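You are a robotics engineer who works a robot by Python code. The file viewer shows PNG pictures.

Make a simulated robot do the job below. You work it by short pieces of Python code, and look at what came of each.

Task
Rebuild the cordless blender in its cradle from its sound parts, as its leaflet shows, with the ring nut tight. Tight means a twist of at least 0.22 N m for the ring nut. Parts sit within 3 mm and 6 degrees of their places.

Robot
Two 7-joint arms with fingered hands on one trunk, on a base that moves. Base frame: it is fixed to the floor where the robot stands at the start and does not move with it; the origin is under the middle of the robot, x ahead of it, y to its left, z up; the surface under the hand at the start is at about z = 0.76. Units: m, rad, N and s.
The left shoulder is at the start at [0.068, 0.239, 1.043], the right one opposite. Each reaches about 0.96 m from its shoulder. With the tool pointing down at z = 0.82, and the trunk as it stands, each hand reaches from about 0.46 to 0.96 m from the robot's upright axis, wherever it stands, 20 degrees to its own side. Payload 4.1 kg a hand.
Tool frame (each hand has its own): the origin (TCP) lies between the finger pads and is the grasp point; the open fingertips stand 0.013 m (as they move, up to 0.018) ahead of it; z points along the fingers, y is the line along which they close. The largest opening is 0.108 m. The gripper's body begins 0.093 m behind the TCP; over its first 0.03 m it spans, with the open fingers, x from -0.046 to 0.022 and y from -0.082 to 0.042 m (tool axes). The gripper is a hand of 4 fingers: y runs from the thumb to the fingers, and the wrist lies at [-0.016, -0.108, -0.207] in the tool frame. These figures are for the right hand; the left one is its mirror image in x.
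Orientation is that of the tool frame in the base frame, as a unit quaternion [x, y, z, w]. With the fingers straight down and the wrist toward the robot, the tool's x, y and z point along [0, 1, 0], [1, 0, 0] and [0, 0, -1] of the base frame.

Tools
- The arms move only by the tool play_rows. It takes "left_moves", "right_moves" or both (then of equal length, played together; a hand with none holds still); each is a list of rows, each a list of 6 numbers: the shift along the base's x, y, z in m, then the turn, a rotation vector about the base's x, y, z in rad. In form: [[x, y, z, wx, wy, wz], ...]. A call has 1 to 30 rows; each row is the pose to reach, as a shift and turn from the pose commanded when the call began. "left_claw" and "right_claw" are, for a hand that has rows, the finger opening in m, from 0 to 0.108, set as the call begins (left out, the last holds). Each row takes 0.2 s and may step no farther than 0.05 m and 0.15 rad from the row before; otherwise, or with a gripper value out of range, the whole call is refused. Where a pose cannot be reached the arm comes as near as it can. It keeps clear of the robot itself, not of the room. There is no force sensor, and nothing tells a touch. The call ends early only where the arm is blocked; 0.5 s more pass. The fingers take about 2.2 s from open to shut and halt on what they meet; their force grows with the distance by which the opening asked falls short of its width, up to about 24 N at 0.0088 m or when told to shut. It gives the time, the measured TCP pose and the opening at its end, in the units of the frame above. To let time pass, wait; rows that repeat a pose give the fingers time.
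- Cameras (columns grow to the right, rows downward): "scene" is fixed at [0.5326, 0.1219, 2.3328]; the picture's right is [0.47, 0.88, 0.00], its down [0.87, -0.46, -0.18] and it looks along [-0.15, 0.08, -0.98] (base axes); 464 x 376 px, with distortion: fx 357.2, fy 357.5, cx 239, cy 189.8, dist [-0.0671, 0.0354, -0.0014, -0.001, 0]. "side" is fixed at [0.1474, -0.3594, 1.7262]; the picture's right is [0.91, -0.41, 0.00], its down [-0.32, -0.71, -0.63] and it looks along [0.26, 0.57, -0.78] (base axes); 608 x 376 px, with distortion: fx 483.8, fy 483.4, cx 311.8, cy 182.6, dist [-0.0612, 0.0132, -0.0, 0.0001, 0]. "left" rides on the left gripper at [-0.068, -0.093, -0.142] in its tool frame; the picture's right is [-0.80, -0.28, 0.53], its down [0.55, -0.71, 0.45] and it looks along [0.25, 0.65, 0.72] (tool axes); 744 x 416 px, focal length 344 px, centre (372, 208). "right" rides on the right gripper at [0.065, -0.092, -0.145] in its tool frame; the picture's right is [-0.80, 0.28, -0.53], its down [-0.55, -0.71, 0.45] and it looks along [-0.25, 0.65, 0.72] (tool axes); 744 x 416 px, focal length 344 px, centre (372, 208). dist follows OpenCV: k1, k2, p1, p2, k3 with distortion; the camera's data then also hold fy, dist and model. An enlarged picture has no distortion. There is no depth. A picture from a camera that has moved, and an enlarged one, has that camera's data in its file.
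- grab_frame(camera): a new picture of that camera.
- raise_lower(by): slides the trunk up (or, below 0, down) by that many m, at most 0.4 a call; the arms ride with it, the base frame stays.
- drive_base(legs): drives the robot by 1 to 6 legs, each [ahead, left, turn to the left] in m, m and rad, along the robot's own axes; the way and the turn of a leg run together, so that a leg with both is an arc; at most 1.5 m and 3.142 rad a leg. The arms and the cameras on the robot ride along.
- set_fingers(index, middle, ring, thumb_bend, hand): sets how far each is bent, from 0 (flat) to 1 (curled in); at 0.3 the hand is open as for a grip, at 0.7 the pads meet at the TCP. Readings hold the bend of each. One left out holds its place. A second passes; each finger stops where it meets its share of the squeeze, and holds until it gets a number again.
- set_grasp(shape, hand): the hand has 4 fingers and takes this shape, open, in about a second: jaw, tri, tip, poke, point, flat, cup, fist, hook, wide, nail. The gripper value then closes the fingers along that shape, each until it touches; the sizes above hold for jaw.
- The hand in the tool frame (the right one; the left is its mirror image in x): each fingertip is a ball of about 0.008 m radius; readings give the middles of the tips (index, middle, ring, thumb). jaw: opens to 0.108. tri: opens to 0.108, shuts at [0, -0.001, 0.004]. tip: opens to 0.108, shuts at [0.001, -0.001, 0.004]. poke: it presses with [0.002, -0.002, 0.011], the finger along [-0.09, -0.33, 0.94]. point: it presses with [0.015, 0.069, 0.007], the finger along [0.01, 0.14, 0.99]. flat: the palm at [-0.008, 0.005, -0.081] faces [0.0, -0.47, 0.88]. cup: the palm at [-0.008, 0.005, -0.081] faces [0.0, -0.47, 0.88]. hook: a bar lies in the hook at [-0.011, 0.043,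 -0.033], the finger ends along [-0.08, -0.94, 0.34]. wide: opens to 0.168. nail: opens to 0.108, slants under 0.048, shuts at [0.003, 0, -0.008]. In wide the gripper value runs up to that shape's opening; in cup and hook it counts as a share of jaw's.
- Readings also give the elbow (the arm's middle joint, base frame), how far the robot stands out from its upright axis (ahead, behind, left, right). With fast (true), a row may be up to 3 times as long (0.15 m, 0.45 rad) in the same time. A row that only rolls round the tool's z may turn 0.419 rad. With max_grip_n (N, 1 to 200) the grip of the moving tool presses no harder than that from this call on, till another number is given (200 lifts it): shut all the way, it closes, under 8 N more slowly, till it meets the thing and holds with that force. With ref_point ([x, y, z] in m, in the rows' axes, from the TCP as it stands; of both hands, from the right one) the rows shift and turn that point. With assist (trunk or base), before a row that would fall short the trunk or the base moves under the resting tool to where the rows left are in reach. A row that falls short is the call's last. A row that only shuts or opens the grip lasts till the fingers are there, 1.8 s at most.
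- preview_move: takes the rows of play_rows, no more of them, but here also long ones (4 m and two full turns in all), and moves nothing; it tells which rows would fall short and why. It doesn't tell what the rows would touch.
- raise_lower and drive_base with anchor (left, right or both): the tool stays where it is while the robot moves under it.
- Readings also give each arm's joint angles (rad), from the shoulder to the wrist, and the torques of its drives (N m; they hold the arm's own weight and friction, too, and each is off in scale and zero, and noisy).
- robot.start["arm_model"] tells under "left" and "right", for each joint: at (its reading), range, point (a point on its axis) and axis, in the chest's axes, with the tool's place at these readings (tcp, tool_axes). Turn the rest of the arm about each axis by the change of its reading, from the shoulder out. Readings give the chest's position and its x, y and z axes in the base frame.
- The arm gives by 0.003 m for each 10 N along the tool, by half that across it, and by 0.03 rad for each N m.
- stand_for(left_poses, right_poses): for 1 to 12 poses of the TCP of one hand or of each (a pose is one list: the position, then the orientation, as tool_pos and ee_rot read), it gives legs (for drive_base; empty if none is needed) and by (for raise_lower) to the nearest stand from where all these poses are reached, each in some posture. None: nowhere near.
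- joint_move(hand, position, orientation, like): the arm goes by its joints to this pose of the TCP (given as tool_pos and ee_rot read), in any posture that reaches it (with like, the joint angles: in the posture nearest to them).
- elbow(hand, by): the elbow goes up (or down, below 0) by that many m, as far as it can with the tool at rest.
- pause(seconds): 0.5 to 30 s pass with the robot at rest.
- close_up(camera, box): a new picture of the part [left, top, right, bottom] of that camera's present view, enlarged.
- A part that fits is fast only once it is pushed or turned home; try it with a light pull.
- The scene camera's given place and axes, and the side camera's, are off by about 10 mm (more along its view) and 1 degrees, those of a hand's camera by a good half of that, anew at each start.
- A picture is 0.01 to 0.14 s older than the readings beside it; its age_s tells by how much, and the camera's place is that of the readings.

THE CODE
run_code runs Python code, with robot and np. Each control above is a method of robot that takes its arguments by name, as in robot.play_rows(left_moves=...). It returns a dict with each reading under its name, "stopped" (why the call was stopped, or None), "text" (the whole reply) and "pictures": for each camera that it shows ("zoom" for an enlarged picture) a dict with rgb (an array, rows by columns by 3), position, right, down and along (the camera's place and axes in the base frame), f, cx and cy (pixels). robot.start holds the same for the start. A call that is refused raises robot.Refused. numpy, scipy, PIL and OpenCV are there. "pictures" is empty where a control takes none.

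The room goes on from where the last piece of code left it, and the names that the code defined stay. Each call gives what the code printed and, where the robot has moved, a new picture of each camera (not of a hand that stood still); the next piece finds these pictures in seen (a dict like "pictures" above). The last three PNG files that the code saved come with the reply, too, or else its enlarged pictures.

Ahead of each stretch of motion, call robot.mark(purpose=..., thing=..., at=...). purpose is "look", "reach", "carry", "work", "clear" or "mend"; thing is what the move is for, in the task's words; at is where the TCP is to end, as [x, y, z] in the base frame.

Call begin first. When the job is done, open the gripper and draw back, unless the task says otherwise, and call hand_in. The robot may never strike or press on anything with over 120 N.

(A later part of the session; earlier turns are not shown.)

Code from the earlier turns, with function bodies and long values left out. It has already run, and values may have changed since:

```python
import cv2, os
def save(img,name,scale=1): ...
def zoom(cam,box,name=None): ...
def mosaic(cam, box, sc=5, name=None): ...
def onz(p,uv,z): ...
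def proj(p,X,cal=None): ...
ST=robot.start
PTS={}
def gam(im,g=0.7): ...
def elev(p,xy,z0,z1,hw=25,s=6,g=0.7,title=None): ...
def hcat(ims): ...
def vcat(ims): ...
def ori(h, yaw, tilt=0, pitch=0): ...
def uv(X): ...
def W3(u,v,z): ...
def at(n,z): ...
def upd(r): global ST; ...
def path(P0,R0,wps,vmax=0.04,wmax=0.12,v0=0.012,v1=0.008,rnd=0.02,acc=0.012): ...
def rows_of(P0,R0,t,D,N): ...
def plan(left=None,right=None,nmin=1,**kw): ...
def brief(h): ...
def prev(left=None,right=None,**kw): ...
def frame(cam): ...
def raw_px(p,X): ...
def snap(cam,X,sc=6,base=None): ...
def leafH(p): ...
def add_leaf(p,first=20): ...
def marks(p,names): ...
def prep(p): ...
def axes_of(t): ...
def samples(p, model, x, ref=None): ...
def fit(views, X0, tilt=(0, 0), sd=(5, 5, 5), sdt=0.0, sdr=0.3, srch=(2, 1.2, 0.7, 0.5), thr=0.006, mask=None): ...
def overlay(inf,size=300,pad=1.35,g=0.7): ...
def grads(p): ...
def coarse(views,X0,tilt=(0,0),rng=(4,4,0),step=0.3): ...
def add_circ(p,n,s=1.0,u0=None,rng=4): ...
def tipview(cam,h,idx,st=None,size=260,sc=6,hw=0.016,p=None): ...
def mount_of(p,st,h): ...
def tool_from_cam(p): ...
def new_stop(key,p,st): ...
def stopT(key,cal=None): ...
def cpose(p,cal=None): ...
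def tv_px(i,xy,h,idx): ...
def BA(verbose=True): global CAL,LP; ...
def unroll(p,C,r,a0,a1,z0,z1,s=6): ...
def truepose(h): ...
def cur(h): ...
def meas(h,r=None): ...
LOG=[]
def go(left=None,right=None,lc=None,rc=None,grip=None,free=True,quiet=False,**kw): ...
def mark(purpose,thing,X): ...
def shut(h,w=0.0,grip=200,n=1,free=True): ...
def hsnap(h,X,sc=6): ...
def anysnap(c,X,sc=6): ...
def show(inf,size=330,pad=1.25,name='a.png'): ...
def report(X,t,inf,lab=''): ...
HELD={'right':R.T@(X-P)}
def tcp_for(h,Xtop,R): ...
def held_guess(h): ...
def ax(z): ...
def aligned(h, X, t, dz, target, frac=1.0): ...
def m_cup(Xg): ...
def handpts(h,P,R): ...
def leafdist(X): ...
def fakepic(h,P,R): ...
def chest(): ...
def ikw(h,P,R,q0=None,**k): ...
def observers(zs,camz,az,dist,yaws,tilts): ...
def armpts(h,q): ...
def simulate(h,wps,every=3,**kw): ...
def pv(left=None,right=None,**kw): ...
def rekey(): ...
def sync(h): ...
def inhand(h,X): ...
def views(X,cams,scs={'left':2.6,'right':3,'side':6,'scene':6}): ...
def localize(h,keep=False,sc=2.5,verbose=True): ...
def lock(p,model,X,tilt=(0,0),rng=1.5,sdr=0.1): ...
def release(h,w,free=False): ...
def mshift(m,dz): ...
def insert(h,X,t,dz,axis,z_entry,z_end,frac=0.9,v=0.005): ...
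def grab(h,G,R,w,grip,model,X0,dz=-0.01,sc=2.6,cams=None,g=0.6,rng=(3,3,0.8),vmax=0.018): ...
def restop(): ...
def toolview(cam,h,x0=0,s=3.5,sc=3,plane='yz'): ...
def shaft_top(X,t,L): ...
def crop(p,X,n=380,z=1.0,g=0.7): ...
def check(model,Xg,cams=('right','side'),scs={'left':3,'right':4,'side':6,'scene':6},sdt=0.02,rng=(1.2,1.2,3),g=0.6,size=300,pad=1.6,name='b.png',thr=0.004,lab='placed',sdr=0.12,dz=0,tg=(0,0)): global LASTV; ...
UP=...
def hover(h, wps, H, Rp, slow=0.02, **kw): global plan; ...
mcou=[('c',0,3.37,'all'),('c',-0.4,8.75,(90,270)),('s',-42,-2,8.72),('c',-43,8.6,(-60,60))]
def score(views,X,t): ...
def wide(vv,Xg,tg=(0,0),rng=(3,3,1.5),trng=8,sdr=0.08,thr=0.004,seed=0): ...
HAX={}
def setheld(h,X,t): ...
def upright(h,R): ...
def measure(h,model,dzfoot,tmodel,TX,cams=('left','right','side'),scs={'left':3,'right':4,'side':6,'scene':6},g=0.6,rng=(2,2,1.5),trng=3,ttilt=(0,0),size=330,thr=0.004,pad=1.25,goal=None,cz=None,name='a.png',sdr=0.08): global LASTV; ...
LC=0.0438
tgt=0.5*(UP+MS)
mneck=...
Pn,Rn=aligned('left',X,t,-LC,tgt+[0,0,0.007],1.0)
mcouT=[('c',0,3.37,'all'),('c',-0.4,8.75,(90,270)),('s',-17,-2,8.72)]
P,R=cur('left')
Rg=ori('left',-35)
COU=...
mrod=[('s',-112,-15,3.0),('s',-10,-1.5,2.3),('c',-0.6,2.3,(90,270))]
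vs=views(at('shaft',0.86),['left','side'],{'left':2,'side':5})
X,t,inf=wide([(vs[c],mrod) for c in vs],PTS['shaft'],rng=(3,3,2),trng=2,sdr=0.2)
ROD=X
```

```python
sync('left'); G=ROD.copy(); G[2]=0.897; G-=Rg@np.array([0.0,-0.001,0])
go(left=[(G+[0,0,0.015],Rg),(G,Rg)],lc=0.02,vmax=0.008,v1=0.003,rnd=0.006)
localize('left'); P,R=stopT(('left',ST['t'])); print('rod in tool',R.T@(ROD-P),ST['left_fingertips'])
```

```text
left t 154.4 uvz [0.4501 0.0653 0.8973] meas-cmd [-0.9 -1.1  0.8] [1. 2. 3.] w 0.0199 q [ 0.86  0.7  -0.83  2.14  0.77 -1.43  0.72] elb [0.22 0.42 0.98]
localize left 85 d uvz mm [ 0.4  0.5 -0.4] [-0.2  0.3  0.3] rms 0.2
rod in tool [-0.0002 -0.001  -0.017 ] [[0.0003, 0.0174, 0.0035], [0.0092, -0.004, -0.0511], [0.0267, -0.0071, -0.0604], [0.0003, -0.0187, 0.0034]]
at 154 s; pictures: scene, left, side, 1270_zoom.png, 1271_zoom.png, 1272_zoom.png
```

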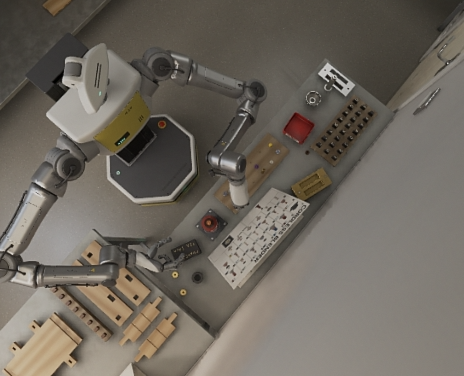

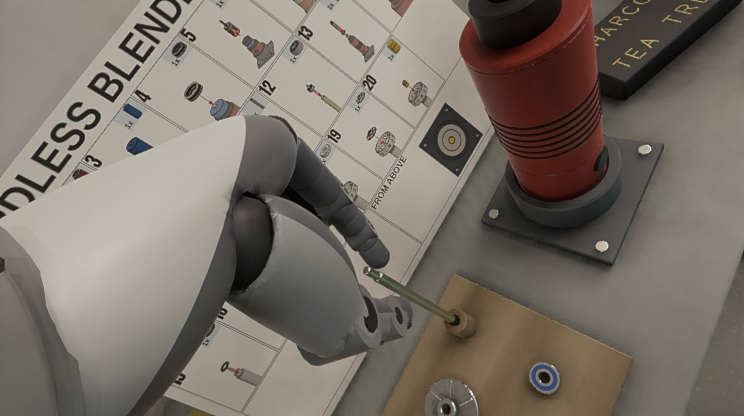

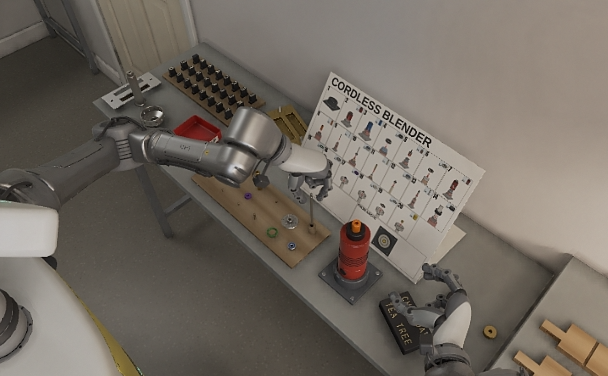

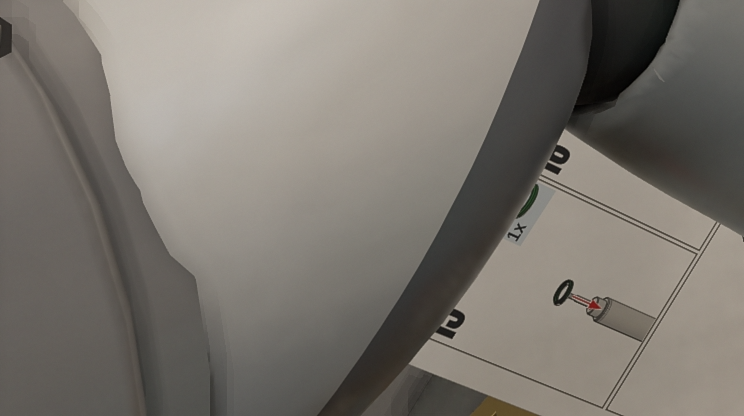

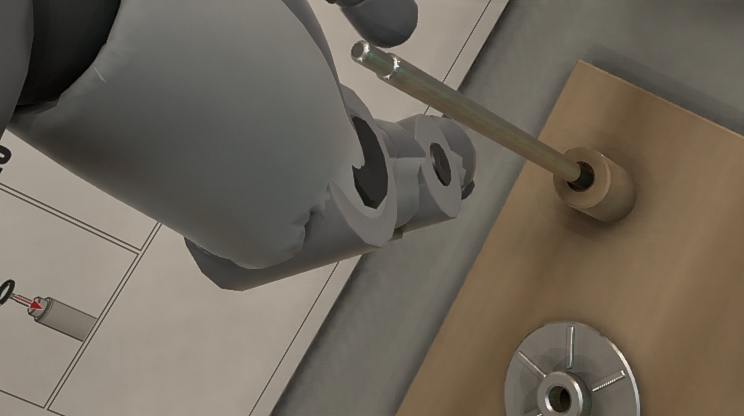

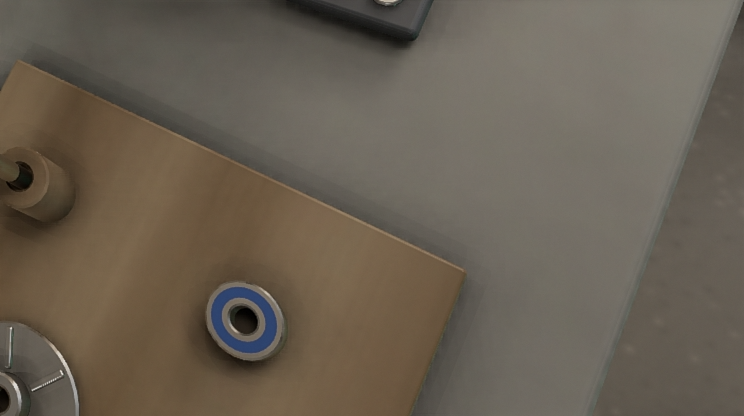

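```python
shut('left',0.0,grip=10,n=3); print(ST['left_fingertips'])
localize('left',verbose=False); localize('right',verbose=False)
def rodviews(z): 
    c=np.array([*cur('left')[0][:2],z]); return {'left':hsnap('left',c,2),'side':snap('side',c,5),'right':hsnap('right',c,2.2)}
vs=rodviews(0.86); mrod=[('s',-112,-30,2.95),('s',-10,-1.5,2.3),('c',-0.6,2.3,(90,270))]
X,t,inf=wide([(vs[c],mrod) for c in vs],ROD,rng=(4,4,1),trng=3,sdr=0.1); report(X,t,inf,'shaft'); show(inf,380,1.15); setheld('left',X,t); print(HELD['left'],HAX['left'])
```

```text
left t 156.1 uvz [0.4499 0.0651 0.8974] meas-cmd [-0.7 -0.7  0.7] [0. 0. 2.] w 0.0021 q [ 0.86  0.7  -0.83  2.14  0.77 -1.43  0.72] elb [0.22 0.42 0.98]
[[-0.0005, 0.0065, 0.0037], [0.0087, -0.0044, -0.0566], [0.0265, -0.0073, -0.0657], [-0.0013, -0.0093, 0.0029]]
shaft uvz [0.4498 0.0656 0.9149] tilt deg uv [ 0.43 -0.42] [('left', 0.84, [-0.01, -0.0, 0.03]), ('side', 0.96, [-0.05, 0.05, -0.01]), ('right', 0.8, [0.16, -0.02, -0.06])]
[-0.0006 -0.0004 -0.0177] [-0.0015  0.0101 -0.9999]
at 156 s; pictures: scene, left, side, a.png
```

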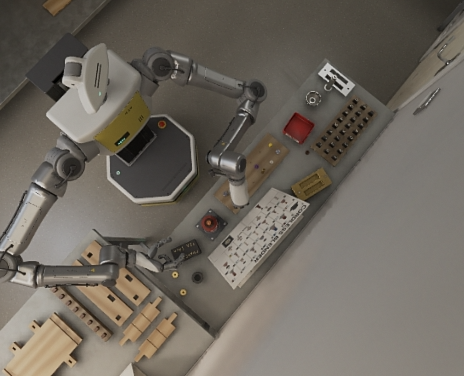

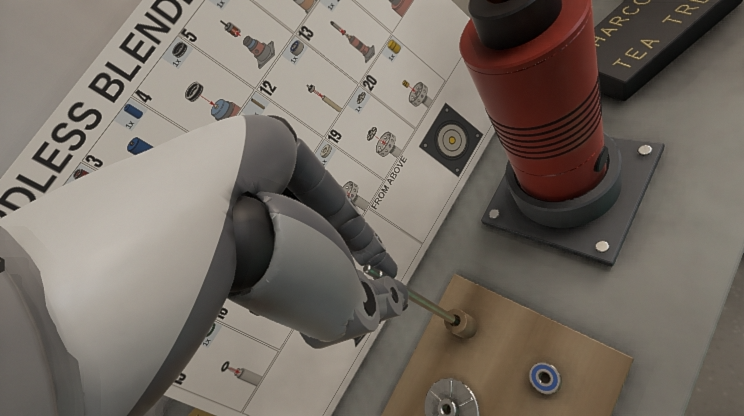

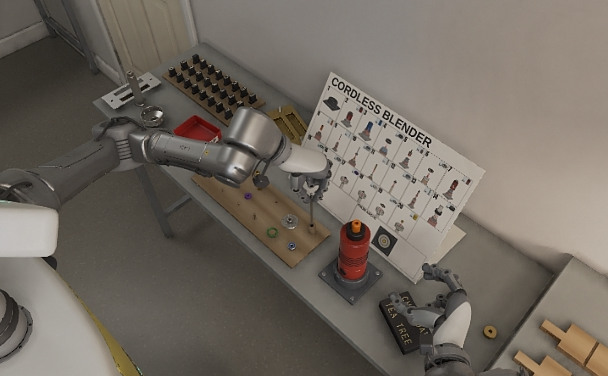

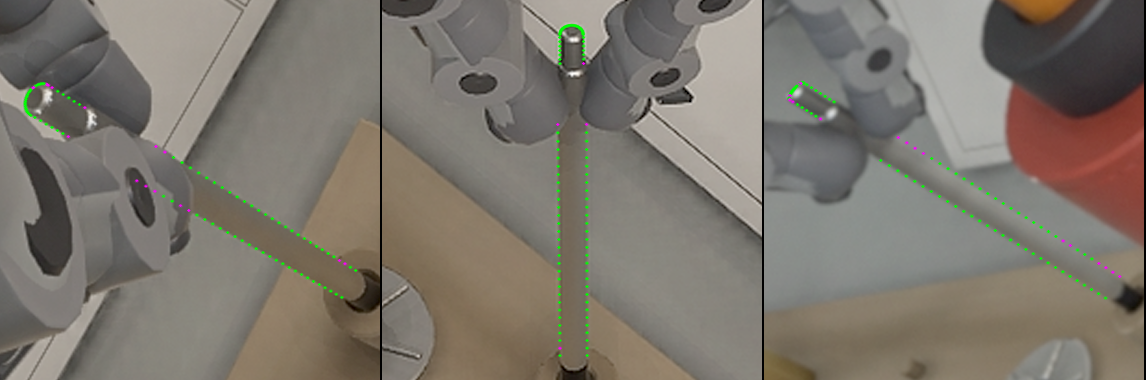

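```python
sync('left'); LR=0.1465; Rp=ori('left',-40); H=tcp_for('left',COU+[0,0,0.014+LR],Rp)
mark('carry','shaft',tcp_for('left',ax(0.947+LR),Rp))
P,R=cur('left')
hover('left',[(P+[0,0,0.15],R),(W3(0.44,0.02,H[2]+0.035),Rp)],H,Rp,slow=0.012,rnd=0.03,v0=0.004,acc=0.005,vmax=0.035)
print(ST['left_fingertips'])
localize('left'); localize('right')
vs={'left':hsnap('left',ax(1.03),1.8),'side':snap('side',ax(1.045),5),'right':hsnap('right',ax(1.04),1.3)}
P,R=stopT(('left',ST['t'])); Xg=P+R@HELD['left']
X,t,inf=wide([(vs[c],mrod) for c in vs],Xg,rng=(2,2,1),trng=6,sdr=0.1); report(X,t,inf,'shaft'); setheld('left',X,t)
B=X-LR*axes_of(t)[2]; pb=hsnap('right',B,5); ps=snap('side',B,6)
save(hcat([overlay(i,330,1.5) for i in inf]+[elev(pb,B,0.955,1.025,12,5),elev(ps,B,0.955,1.025,12,5)]),'a.png'); print(uv(B))
```

```text
left t 160.3 uvz [ 0.4307 -0.0766  1.1097] meas-cmd [ 1.  -2.   0.5] [-2. -4. -3.] w 0.0025 q [ 1.39  0.49 -0.76  2.    1.11 -1.67  0.88] elb [0.32 0.29 1.13]
[[-0.0017, 0.0069, 0.0039], [0.0094, -0.0031, -0.0637], [0.0274, -0.0032, -0.0714], [-0.0013, -0.0093, 0.0029]]
localize left 94 d uvz mm [-0.1  0.2  0.5] [-1.7  0.1  0.1] rms 0.19
localize right 209 d uvz mm [-1.2  0.5 -0.6] [-1.4  0.8  1.3] rms 0.14
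shaft uvz [ 0.4302 -0.0773  1.1292] tilt deg uv [ 2.1  -1.67] [('left', 0.82, [-0.04, -0.01, -0.25]), ('side', 0.88, [-0.02, 0.02, 0.18]), ('right', 0.73, [0.05, 0.02, 0.01])]
[ 0.4249 -0.073   0.9829]
at 160 s; pictures: scene, left, side, a.png
```

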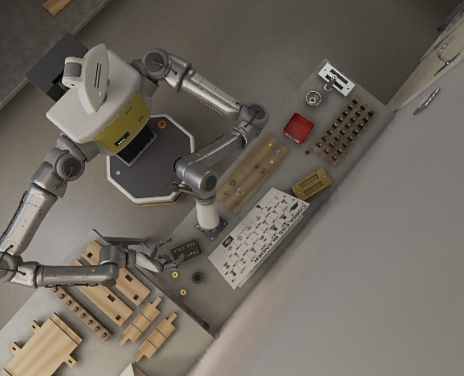

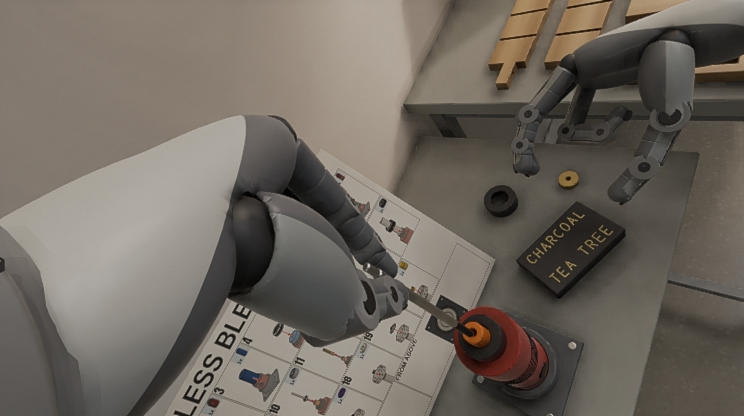

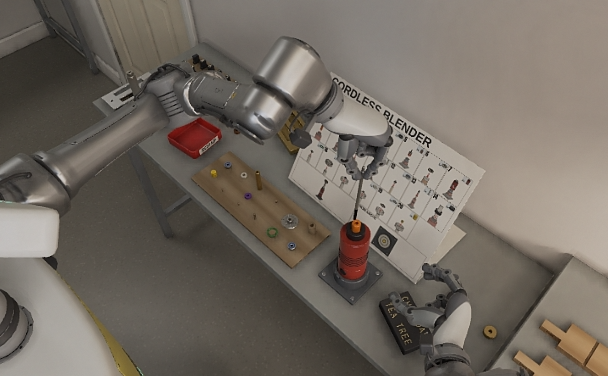

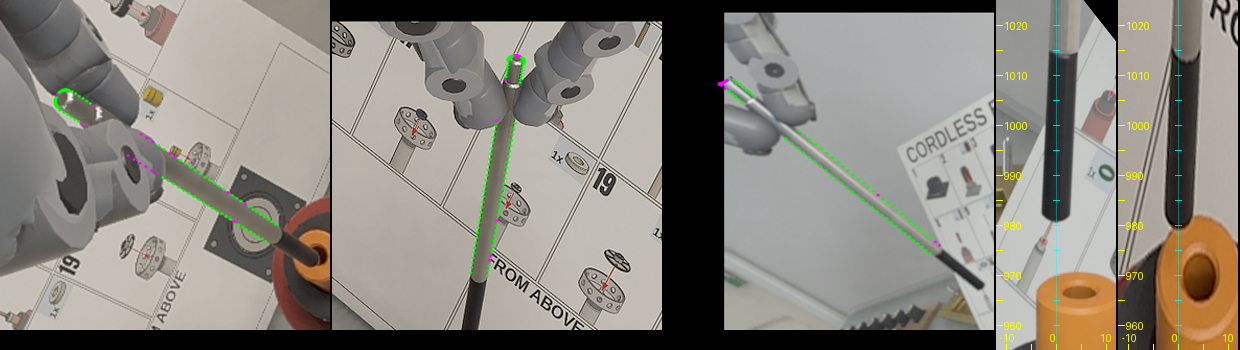

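```python
LR=0.1472
Pn,Rn=aligned('left',X,t,-LR,COU+[0,0,0.011],1.0)
go(left=[(Pn,Rn),(Pn-[0,0,0.007],Rn)],vmax=0.005,v0=0.004,v1=0.002,rnd=0.002,acc=0.003)
mrodL=[('s',-145.5,-116,2.97),('s',-112,-70,2.95),('c',-146.5,2.9,(-60,60)),('c',-114,2.95,(-50,50))]
mcouL=[('c',0,3.37,(-130,130)),('c',-0.4,8.75,(70,150)),('c',-0.4,8.75,(-150,-70)),('s',-15,-2,8.72)]
X,t=measure('left',mrodL,-LR,mcouL,COU,scs={'left':3.5,'right':2.6,'side':6},trng=1.5,rng=(2,2,1.5),size=380,cz=1.0,pad=1.1)
```

```text
left t 161.5 uvz [ 0.4303 -0.0746  1.0991] meas-cmd [-0.2  0.8  2. ] [-1.  1. -1.] w 0.0025 q [ 1.35  0.5  -0.77  2.05  1.05 -1.64  0.89] elb [0.31 0.3  1.12]
  lock left [-0.3  0.2  0. ] 0.92;  lock right [ 0.1  0.6 -0.1] 0.84;  lock side [-0. -0.  0.] 0.96;
held uvz [ 0.4304 -0.0745  1.1182] tilt deg uv [0.48 0.  ] [('left', 0.91, [-0.12, 0.03, 0.22, -0.04]), ('right', 0.91, [-0.29, 0.05, 0.01, 0.02]), ('side', 0.69, [-0.09, -0.01, -0.22, -0.14])]
FOOT - TARGET mm [0.05 0.55 4.54]  vs guess [ 0.9 -0.1 -0.3] [0.4 0.2]
at 162 s; pictures: scene, left, side, a.png
```

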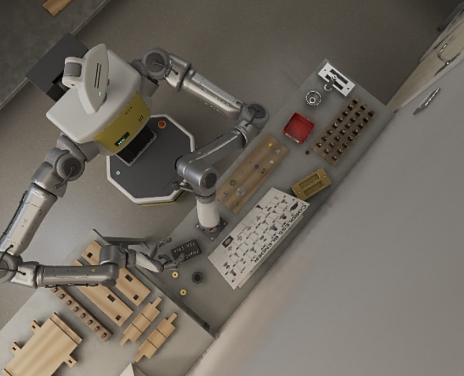

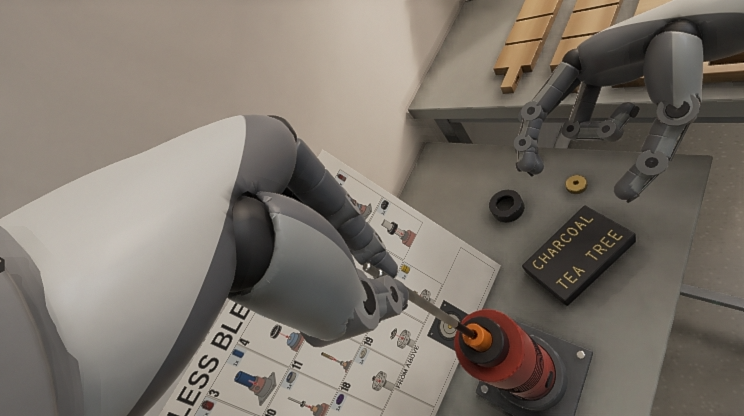

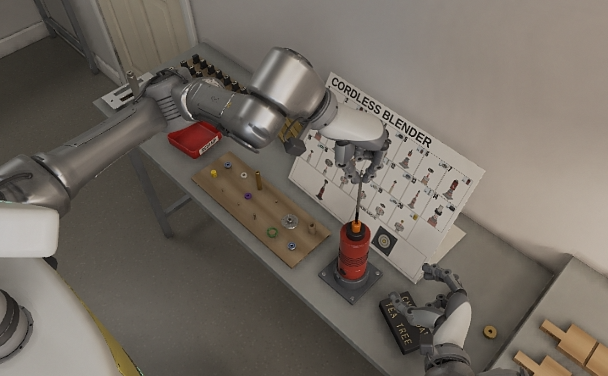

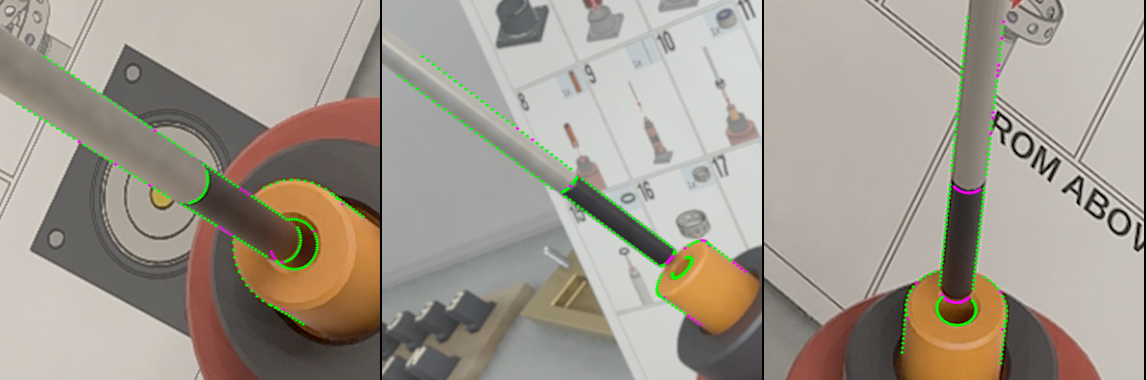

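```python
insert('left',X,t,-LR,COU,COU[2]+0.002,0.9455,frac=0.3,v=0.004)
localize('left'); localize('right')
mrodP=[('s',-112,-30,2.95),('c',-114,2.95,(-50,50)),('s',-124,-116,2.95)]
vs={'left':hsnap('left',ax(1.02),2),'side':snap('side',ax(1.03),5.5),'right':hsnap('right',ax(1.02),1.6)}
X,t,inf=wide([(vs[c],mrodP) for c in vs],ax(0.947+LR+0.002),rng=(2,2,5),trng=2,sdr=0.1); report(X,t,inf,'shaft'); print('foot',uv(X-LR*axes_of(t)[2]),'in hand',inhand('left',X),HELD['left']); show(inf,330,1.5)
```

```text
left t 163.4 uvz [ 0.4299 -0.0752  1.0737] meas-cmd [-1.   0.4  1.6] [-1.  2.  1.] w 0.0025 q [ 1.3   0.5  -0.8   2.06  1.   -1.62  0.9 ] elb [0.31 0.31 1.1 ]
localize left 77 d uvz mm [ 0.7  0.5 -0.3] [-0.8  0.  -0.5] rms 0.18
localize right 208 d uvz mm [-1.5  0.9 -0.5] [-1.6  0.7  1.4] rms 0.14
shaft uvz [ 0.4288 -0.0746  1.0948] tilt deg uv [-0.    0.02] [('left', 0.82, [-0.01, -0.09, 0.01]), ('side', 0.94, [-0.0, -0.18, -0.11]), ('right', 0.84, [-0.0, 0.06, -0.23])]
foot [ 0.4288 -0.0747  0.9476] in hand [-0.0009  0.0006 -0.0197] [-0.0004  0.0011 -0.0186]
at 163 s; pictures: scene, left, side, a.png
```

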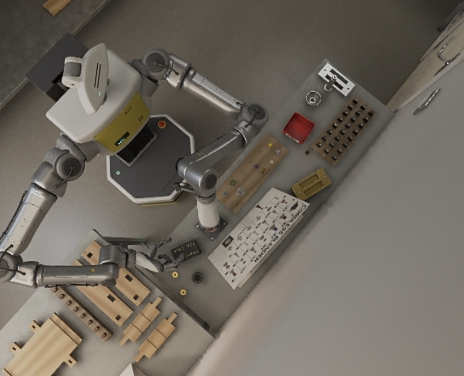

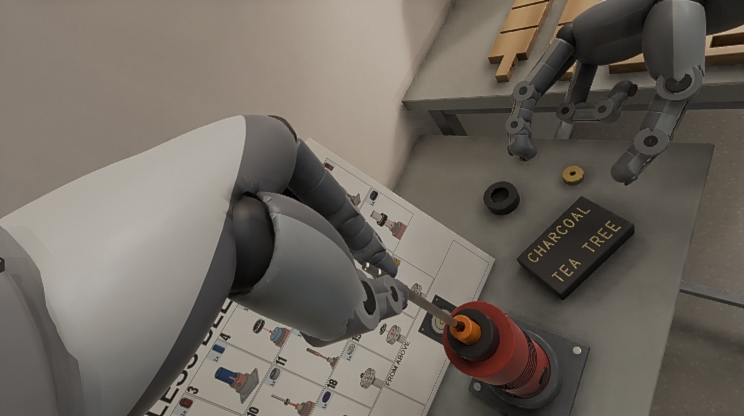

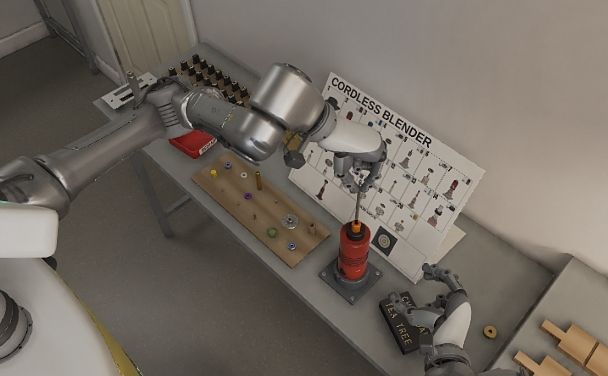

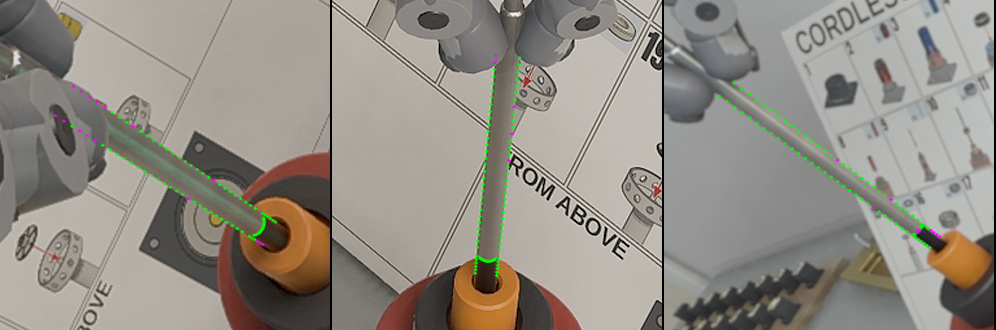

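```python
P,R=cur('left'); mark('work','shaft (push home)',P-[0,0,0.002])
go(left=[(P-[0,0,0.002],R)],nmin=2,free=False,quiet=True)
mark('clear','shaft',ax(1.125))
go(left=[(P+[0,0,0.0005],R)],free=False,quiet=True); release('left',0.032)
Rg=ori('left',-30,6)
mark('reach','first bearing',at('brgB',0.769))
go(left=[(P+[0,0,0.05],R),(W3(0.40,0.03,1.12),ori('left',-35,3)),(W3(0.385,0.075,0.93),Rg)],rnd=0.03)
upd(robot.set_grasp(shape='nail',hand='left')); restop()
hover('left',[],at('brgB',0.80),Rg,slow=0.012,lc=0.03,rnd=0.02,vmax=0.018)
localize('left',keep=True); localize('right'); print(ST['left_fingertips'])
mbrg=[('c',0,7.9,'all'),('c',0,5.25,'all'),('c',-0.5,9.5,(90,270)),('c',-8,9.5,(-60,60))]
X,t=check(mbrg,PTS['brgB'],cams=('left','side'),scs={'left':6,'side':6},rng=(2,2,1.2),sdt=0,name=None,sdr=0.3); PTS['brgBT']=X
p=LASTV['left']; im=elev(p,X,0.752,0.792,14,9); vv=[(LASTV[c],mbrg) for c in LASTV]; _,_,inf=fit(vv,X,sd=(1,1,1),srch=(0.5,0.4),sdr=0.3)
mrodT=[('s',-112,-15,2.95),('s',-10,-1.5,2.3),('c',-0.6,2.3,(90,270)),('c',-114,2.95,(-50,50))]
def m_shaft(Xg,tg=(0,0),model=None,trng=2.5,rng=(5,5,1.5)):
    vs={'side':snap('side',ax(1.04),5.5),'right':hsnap('right',ax(1.04),1.5)}
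    X,t,inf=wide([(vs[c],model or mrodT) for c in vs],Xg,tg,rng=rng,trng=trng,sdr=0.1); report(X,t,inf,'shaft top'); return X,t,inf
SH,tSH,i2=m_shaft(ax(1.0945))
save(hcat([overlay(i,300,1.3) for i in inf]+[im]+[overlay(i,300,1.1) for i in i2]),'a.png')
```

```text
left t 166.1 uvz [ 0.4299 -0.0752  1.0742] meas-cmd [ 0.8  0.5 -0.6] [ 1.  4. -0.] w 0.0315 q [ 1.3   0.5  -0.8   2.06  1.   -1.62  0.89] elb [0.31 0.31 1.1 ]
left t 168.9 uvz [0.3846 0.0749 0.9308] meas-cmd [-0.5 -0.1  0.9] [ 2.  4. -3.] w 0.032 q [ 0.81  0.77 -0.76  2.37  0.84 -1.53  0.94] elb [0.21 0.45 0.98]
left t 172.3 uvz [0.3865 0.0714 0.8004] meas-cmd [0.8 3.1 0.6] [ 0. -0.  7.] w 0.0288 q [ 0.59  0.71 -0.91  2.22  0.54 -1.32  0.84] elb [0.15 0.44 0.91]
localize left 56 d uvz mm [ 0.4  0.7 -0.5] [-0.8 -0.6  0.1] rms 0.25
localize right 207 d uvz mm [-1.3  0.8 -0.8] [-1.8  0.7  1.2] rms 0.14
[[-0.0012, 0.0219, -0.0075], [0.0104, -0.0042, -0.0513], [0.0273, -0.007, -0.0599], [0.0003, -0.0234, -0.0088]]
placed uvz [0.3863 0.0697 0.7749] tilt deg uv [0. 0.] [('left', 0.88, [0.01, -0.03, -0.17, -0.1]), ('side', 0.91, [-0.08, -0.08, -0.31, -0.1])]
shaft top uvz [ 0.4288 -0.075   1.095 ] tilt deg uv [-0.12 -0.11] [('side', 0.97, [-0.01, -0.0, 0.01, -0.19]), ('right', 0.88, [-0.05, 0.04, -0.0, 0.01])]
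at 172 s; pictures: scene, left, side, a.png
```

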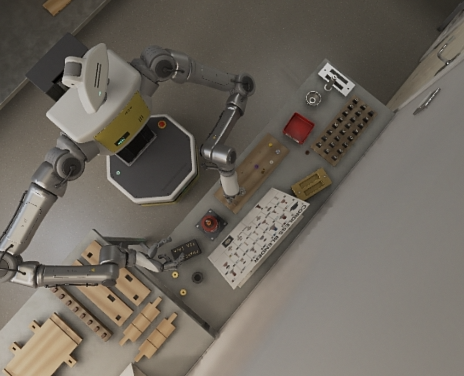

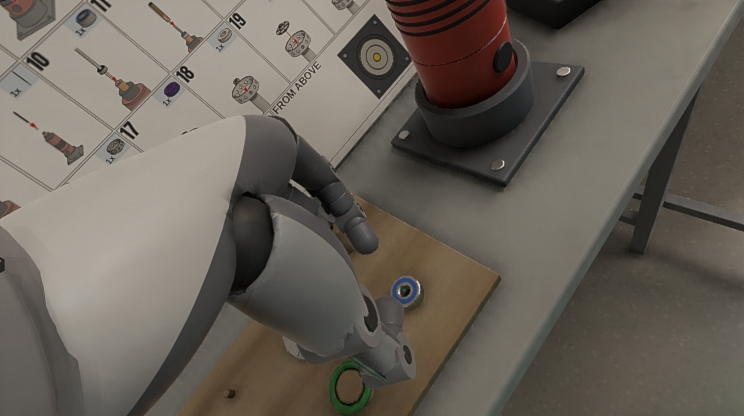

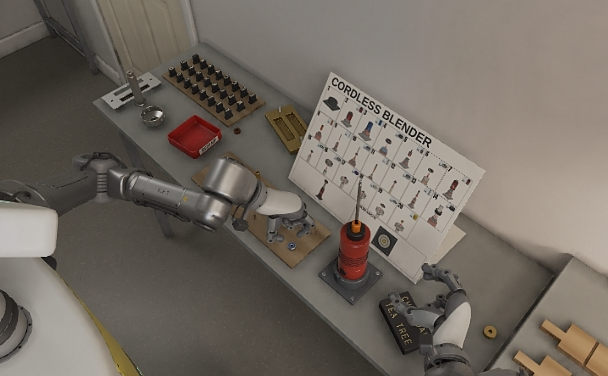

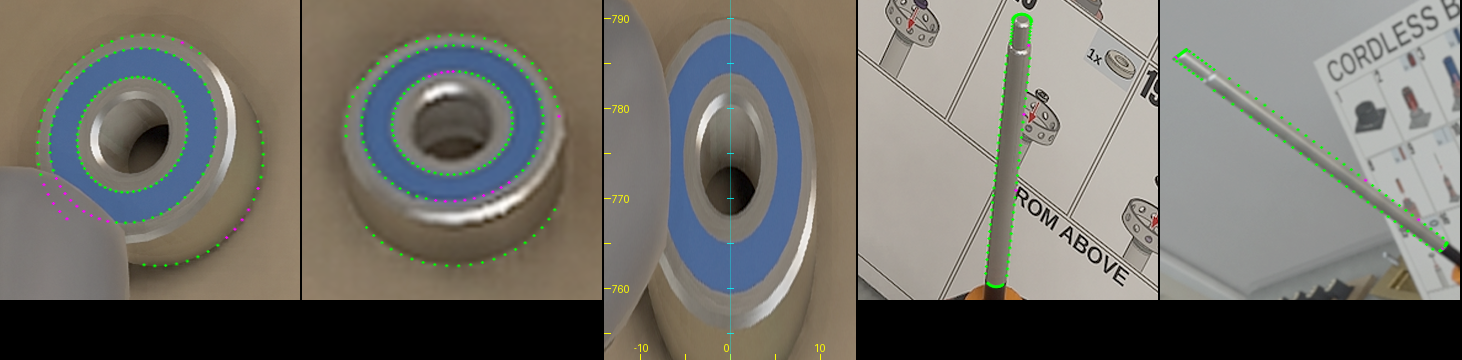

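```python
mbrg=[('c',0,7.9,'all'),('c',0,5.2,'all'),('c',-0.5,9.3,(90,270)),('c',-7.7,9.4,(-60,60))]
X,t=check(mbrg,at('brgBT',0.7757),cams=('left',),scs={'left':6},rng=(2,2,0),sdt=0,name=None); PTS['brgBT']=X
def nailpick(X,Rg,zt,model,w,sc=4.5,grip=5,xoff=-0.0007,cams=('left','side')):
    sync('left'); G=np.array([X[0],X[1],zt+0.005])-Rg@np.array([xoff,-0.0008,-0.005]); G[2]=zt
    go(left=[(G+[0,0,0.014],Rg),(G,Rg)],lc=w,vmax=0.008,v1=0.002,rnd=0.006,acc=0.004,free=False)
    print(ST['left_fingertips'][0],ST['left_fingertips'][3],LOG[-4][4],LOG[-2][4])
    localize('left',verbose=False); print('true',uv(stopT(('left',ST['t']))[0]),'part in tool',inhand('left',X))
    shut('left',0.0,grip=grip,n=4,free=False); print(ST['left_fingertips'][0],ST['left_fingertips'][3])
    return seeheld(X,model,sc,cams)
def seeheld(Xg,model,sc=4.5,cams=('left','side'),rng=(3,3,2),trng=8,tg=(0,0),pad=2.6,size=380,h='left'):
    localize(h,verbose=False); vs=views(Xg,cams,{h:sc,'side':6,'scene':6,('right' if h=='left' else 'left'):6}); get=lambda m,c: m.get(c) if isinstance(m,dict) else m
    X,t,inf=wide([(vs[c],get(model,c)) for c in cams],Xg,tg,rng=rng,trng=trng); report(X,t,inf,'held'); setheld(h,X,t); print('in hand',HELD[h],HAX[h]); show(inf,size,pad); return X,t
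X,t=nailpick(PTS['brgBT'],Rg,0.7668,mbrg,0.029)
```

```text
placed uvz [0.3859 0.0697 0.7757] tilt deg uv [0. 0.] [('left', 0.86, [-0.02, -0.0, -0.03, 0.05])]
left t 173.8 uvz [0.3866 0.0694 0.7668] meas-cmd [-0.5 -2.3  1.4] [-0. -2. -1.] w 0.0302 q [ 0.55  0.69 -0.94  2.17  0.49 -1.25  0.81] elb [0.14 0.44 0.9 ]
[-0.0012, 0.0219, -0.0075] [0.0003, -0.0234, -0.0088] [15.16  7.43  7.59  5.36 -1.37  0.68  0.02] [12.85  6.79  5.77  4.54 -0.74  0.51 -0.03]
true [0.3868 0.0679 0.7675] part in tool [ 0.0002 -0.0017 -0.0083]
left t 175.3 uvz [0.3866 0.0694 0.7668] meas-cmd [-0.7 -2.4  1. ] [-1. -1. -1.] w 0.0153 q [ 0.55  0.69 -0.94  2.17  0.49 -1.25  0.81] elb [0.14 0.44 0.9 ]
[-0.0018, 0.0156, -0.0078] [-0.0013, -0.0148, -0.0079]
held uvz [0.3878 0.0681 0.7754] tilt deg uv [ 0.   -0.56] [('left', 0.73, [-0.02, 0.01, 0.17, 0.09]), ('side', 0.79, [-0.1, -0.04, 0.03, 0.07])]
in hand [ 0.0001  0.0008 -0.0083] [-0.1131  0.0066 -0.9936]
at 175 s; pictures: scene, left, side, a.png
```

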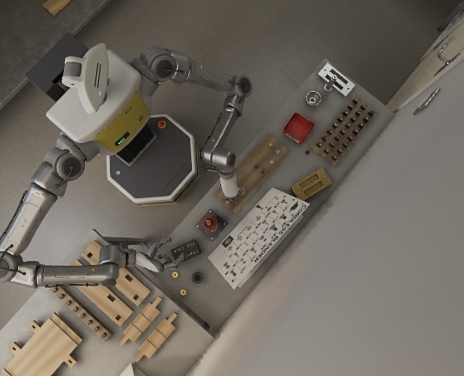

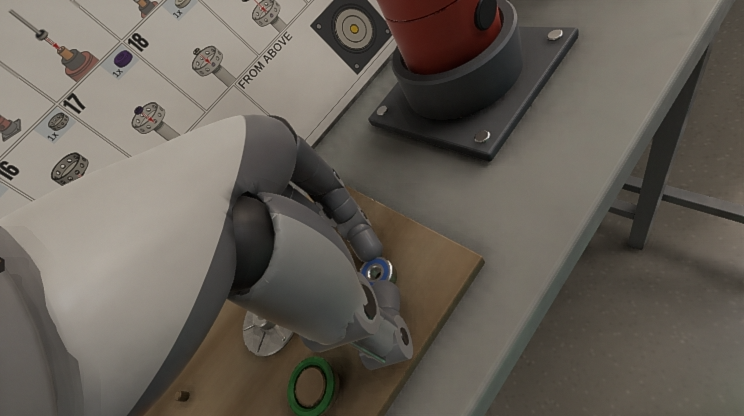

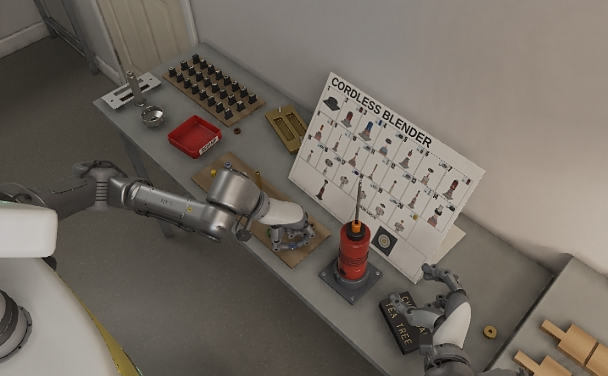

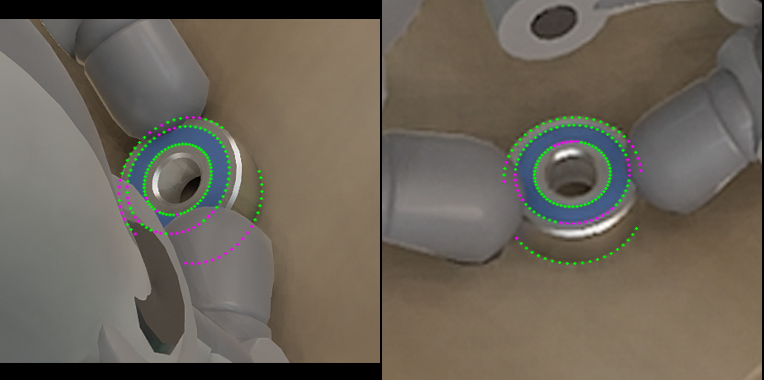

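```python
def liftcheck(model,dz=0.028,**k):
    sync('left'); P,R=cur('left')
    go(left=[(P+[0,0,dz],R)],vmax=0.008,v0=0.004,v1=0.008); print(ST['left_fingertips'][0],ST['left_fingertips'][3])
    localize('left',verbose=False); P,R=stopT(('left',ST['t'])); a=R@HAX['left']
    return seeheld(P+R@HELD['left'],model,tg=a[:2]/a[2],**k)
mark('carry','first bearing',ax(0.969))
X,t=liftcheck(mbrg,trng=12)
```

```text
left t 176.6 uvz [0.3867 0.0673 0.7947] meas-cmd [ 0.2 -1.3 -1.4] [1. 3. 0.] w 0.0149 q [ 0.59  0.7  -0.92  2.21  0.53 -1.31  0.83] elb [0.15 0.44 0.91]
[-0.0018, 0.0156, -0.0078] [-0.0013, -0.0148, -0.0079]
held uvz [0.3887 0.0676 0.7995] tilt deg uv [ 1.82 -2.55] [('left', 0.74, [0.02, 0.02, 0.01, 0.1]), ('side', 0.69, [-0.01, -0.1, 0.12, -0.07])]
in hand [ 0.0003  0.001  -0.0071] [-0.1266  0.0503 -0.9907]
at 177 s; pictures: scene, left, side, a.png
```

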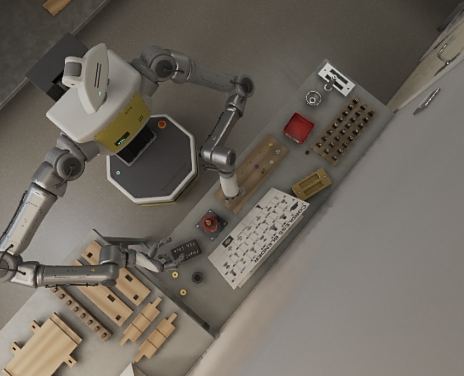

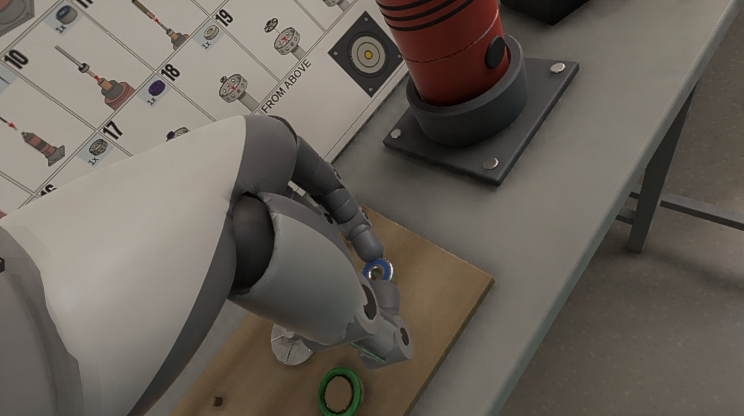

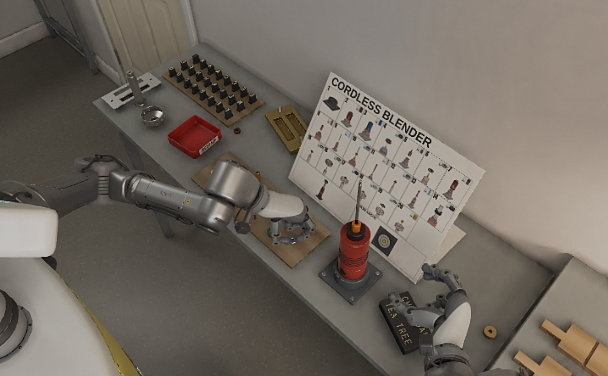

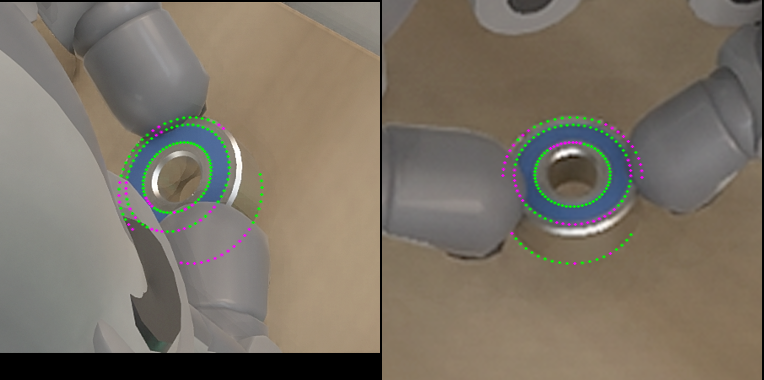

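```python
sync('left'); LB=0.008; Rp=upright('left',ori('left',-40,6)); H=tcp_for('left',SH+[0,0,0.006+LB],Rp)
P,R=cur('left')
hover('left',[(W3(0.39,0.06,1.0),R),(W3(0.41,0.0,1.14),Rp)],H,Rp,slow=0.018,rnd=0.035,v0=0.008,acc=0.007,vmax=0.035)
print(ST['left_fingertips'][0],ST['left_fingertips'][3])
mtipS={'left':[('s',-70,-35,2.95)],'side':[('s',-50,-14,2.95)],'right':[('s',-40,-14,2.95),('s',-10,-1.5,2.3),('c',-0.6,2.3,(90,270))]}
mbrgR=[('s',-7.3,-0.7,9.4),('c',-7.6,9.4,(-80,80)),('c',-0.5,9.4,(-80,80))]
X,t=measure('left',{'left':mbrg,'side':mbrg,'right':mbrgR},-LB,{'side':mtipS['side'],'right':mtipS['right']},SH,scs={'left':4.5,'right':4,'side':6},trng=5,rng=(2,2,1.5),size=400,ttilt=tSH,pad=1.15)
```

```text
left t 181.2 uvz [ 0.4258 -0.0751  1.1025] meas-cmd [-1.9  0.3  0.6] [-1.  3.  1.] w 0.0 q [ 1.31  0.51 -0.71  2.04  1.12 -1.59  0.92] elb [0.31 0.31 1.11]
[-0.003, 0.0078, -0.0079] [-0.0012, -0.0069, -0.0098]
  lock right [-0.1  0.1 -0.6] 0.85;  lock side [-0.  0.  0.] 0.93;
held uvz [ 0.4253 -0.0745  1.112 ] tilt deg uv [-0.76 -1.01] [('left', 0.39, [0.12, 0.09, -0.02, 0.03]), ('right', 0.45, [-0.05, 0.0, 0.01]), ('side', 0.24, [0.02, -0.11, -0.08, 0.04])]
FOOT - TARGET mm [-3.4   0.56  8.98]  vs guess [-1.8  0.1  1.6] [-0.4 -1.4]
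at 182 s; pictures: scene, left, side, a.png
```

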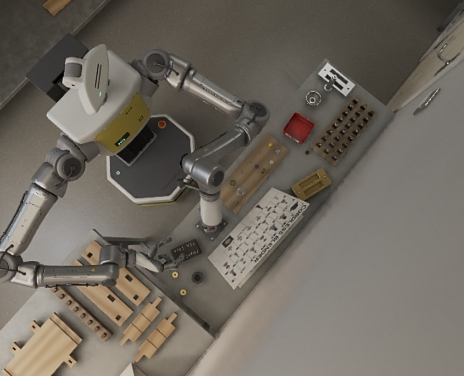

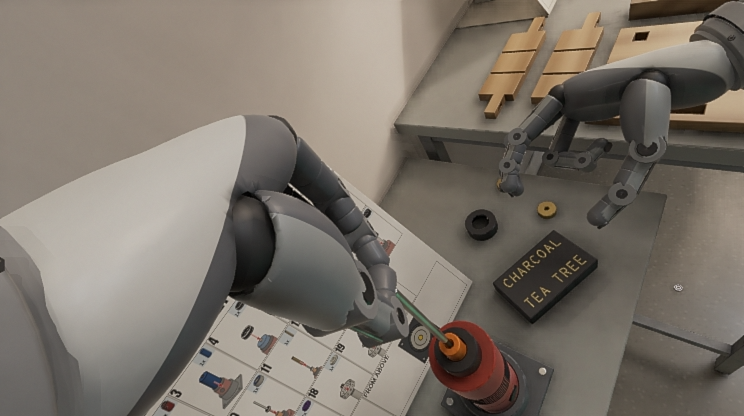

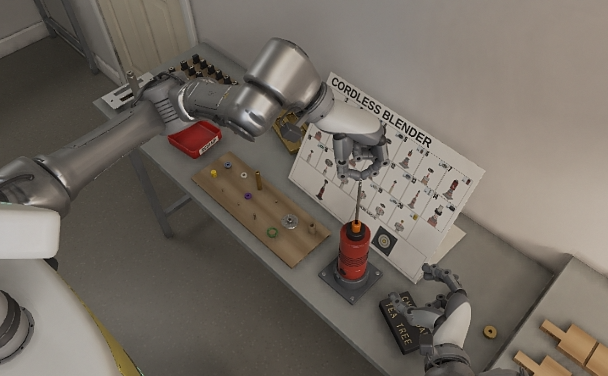

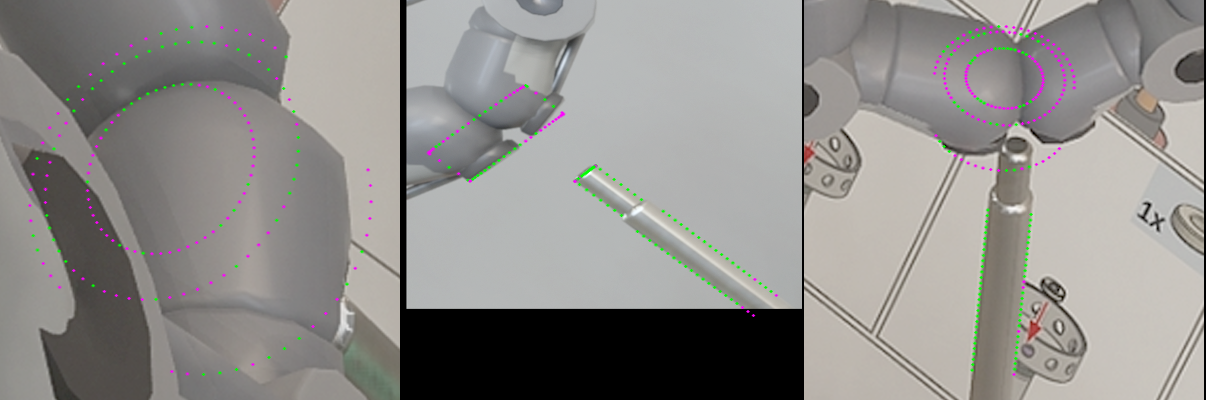

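```python
p=zoom('left',[678-62,287-35,678+62,287+35]); p['cam']='left'; p['stop']=('left',ST['t'])
b=frame('left'); b['stop']=p['stop']
for z in (0.0,0.008): print(uv(onz(b,(678,287),z)),onz(b,(678,287),z))
Xf=onz(b,(678,287),0.005)
ps=snap('side',Xf,6); pc=snap('scene',Xf,6); print(raw_px(frame('side'),Xf),raw_px(frame('scene'),Xf))
save(vcat([gam(p['rgb']),hcat([gam(ps['rgb']),gam(pc['rgb'])])]),'a.png')
print(ST['text'])
```

```text
[ 0.2277 -0.6239  0.    ] [ 0.4396 -0.4978  0.    ]
[ 0.2283 -0.6202  0.008 ] [ 0.4388 -0.4941  0.008 ]
[433.6091 564.6996] [137.954  275.3468]
t: 181.2
left_tool_pos: [0.4236, 0.0846, 1.1025]
left_ee_rot: [0.811, 0.581, -0.039, 0.057]
left_width: 0.0
left_shape: nail
left_bend: [0.73, 0.93, 0.95, 0.29]
left_fingertips: [[-0.003, 0.0078, -0.0079], [0.009, -0.0033, -0.0505], [0.0268, -0.0079, -0.0603], [-0.0012, -0.0069, -0.0098]]
left_joint angles: [1.311, 0.513, -0.71, 2.04, 1.117, -1.593, 0.918]
left_joint torques: [22.07, 6.31, 8.46, 0.1, -1.26, 0.52, -0.06]
left_elbow: [0.1751, 0.4029, 1.1068]
right_tool_pos: [0.4528, -0.0708, 0.9708]
right_ee_rot: [0.547, 0.642, 0.348, -0.409]
right_width: 0.0603
right_shape: tri
right_bend: [0.47, 0.48, 0.95, 0.48]
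right_fingertips: [[0.0091, 0.038, 0.0044], [-0.0092, 0.0377, 0.0046], [-0.0265, -0.0081, -0.0592], [-0.0038, -0.0382, 0.0024]]
right_joint angles: [0.679, 1.613, -0.918, 2.119, -2.227, 0.075, -1.237]
right_joint torques: [10.29, 11.68, 9.18, -0.23, 0.55, -1.26, -0.17]
right_elbow: [0.2481, -0.5629, 1.1744]
left joints allow a turn about the tool's z of: [3.491, -2.618]
trunk travel left (down, up): [-0.65, 0.29]
robot x, y, heading: [-0.1389, -0.0589, 0.38]
stands out: [0.639, 0.289, 0.386, 0.688]
chest position: [-0.1336, -0.0581, 1.1438]
chest axes: [[0.9296, 0.3687, -0.0037], [-0.3687, 0.9296, 0.0015], [0.0041, -0.0001, 1.0]]
at 182 s; pictures: a.png
```

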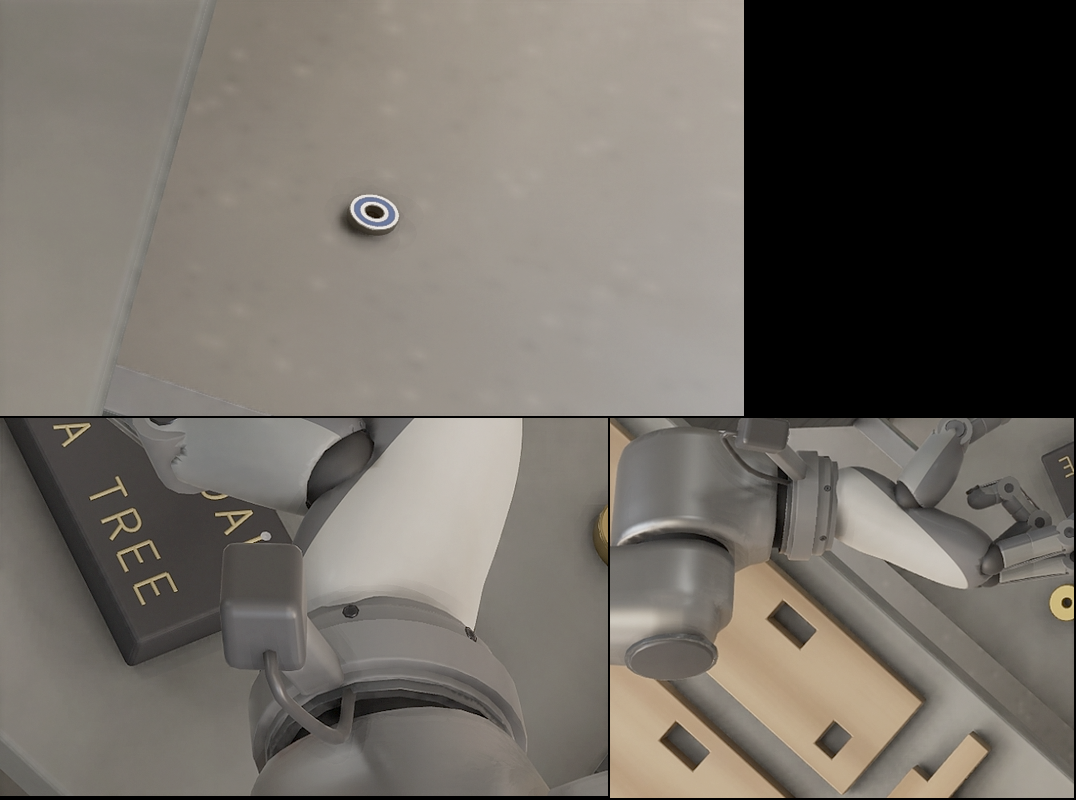

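```python
FL=Xf.copy()
sc=mosaic('scene',[0,120,260,376],3); sc['cam']='scene'
lf=mosaic('left',[400,0,744,416],2); lf['cam']='left'; lf['stop']=('left',ST['t'])
im=gam(sc['rgb']).copy()
for u in np.arange(-0.8,0.81,0.2):
    for v in np.arange(-1.2,0.21,0.2):
        q=proj(sc,W3(u,v,0))[0]; cv2.drawMarker(im,(int(q[0]),int(q[1])),(0,255,255),cv2.MARKER_CROSS,5,1); cv2.putText(im,'%.1f,%.1f'%(u,v),(int(q[0])+3,int(q[1])),0,0.3,(0,255,255))
q=proj(sc,FL)[0]; cv2.drawMarker(im,(int(q[0]),int(q[1])),(255,0,0),cv2.MARKER_CROSS,12,2)
save(hcat([im,gam(lf['rgb'])]),'a.png')
```

```text
at 182 s; pictures: a.png
```

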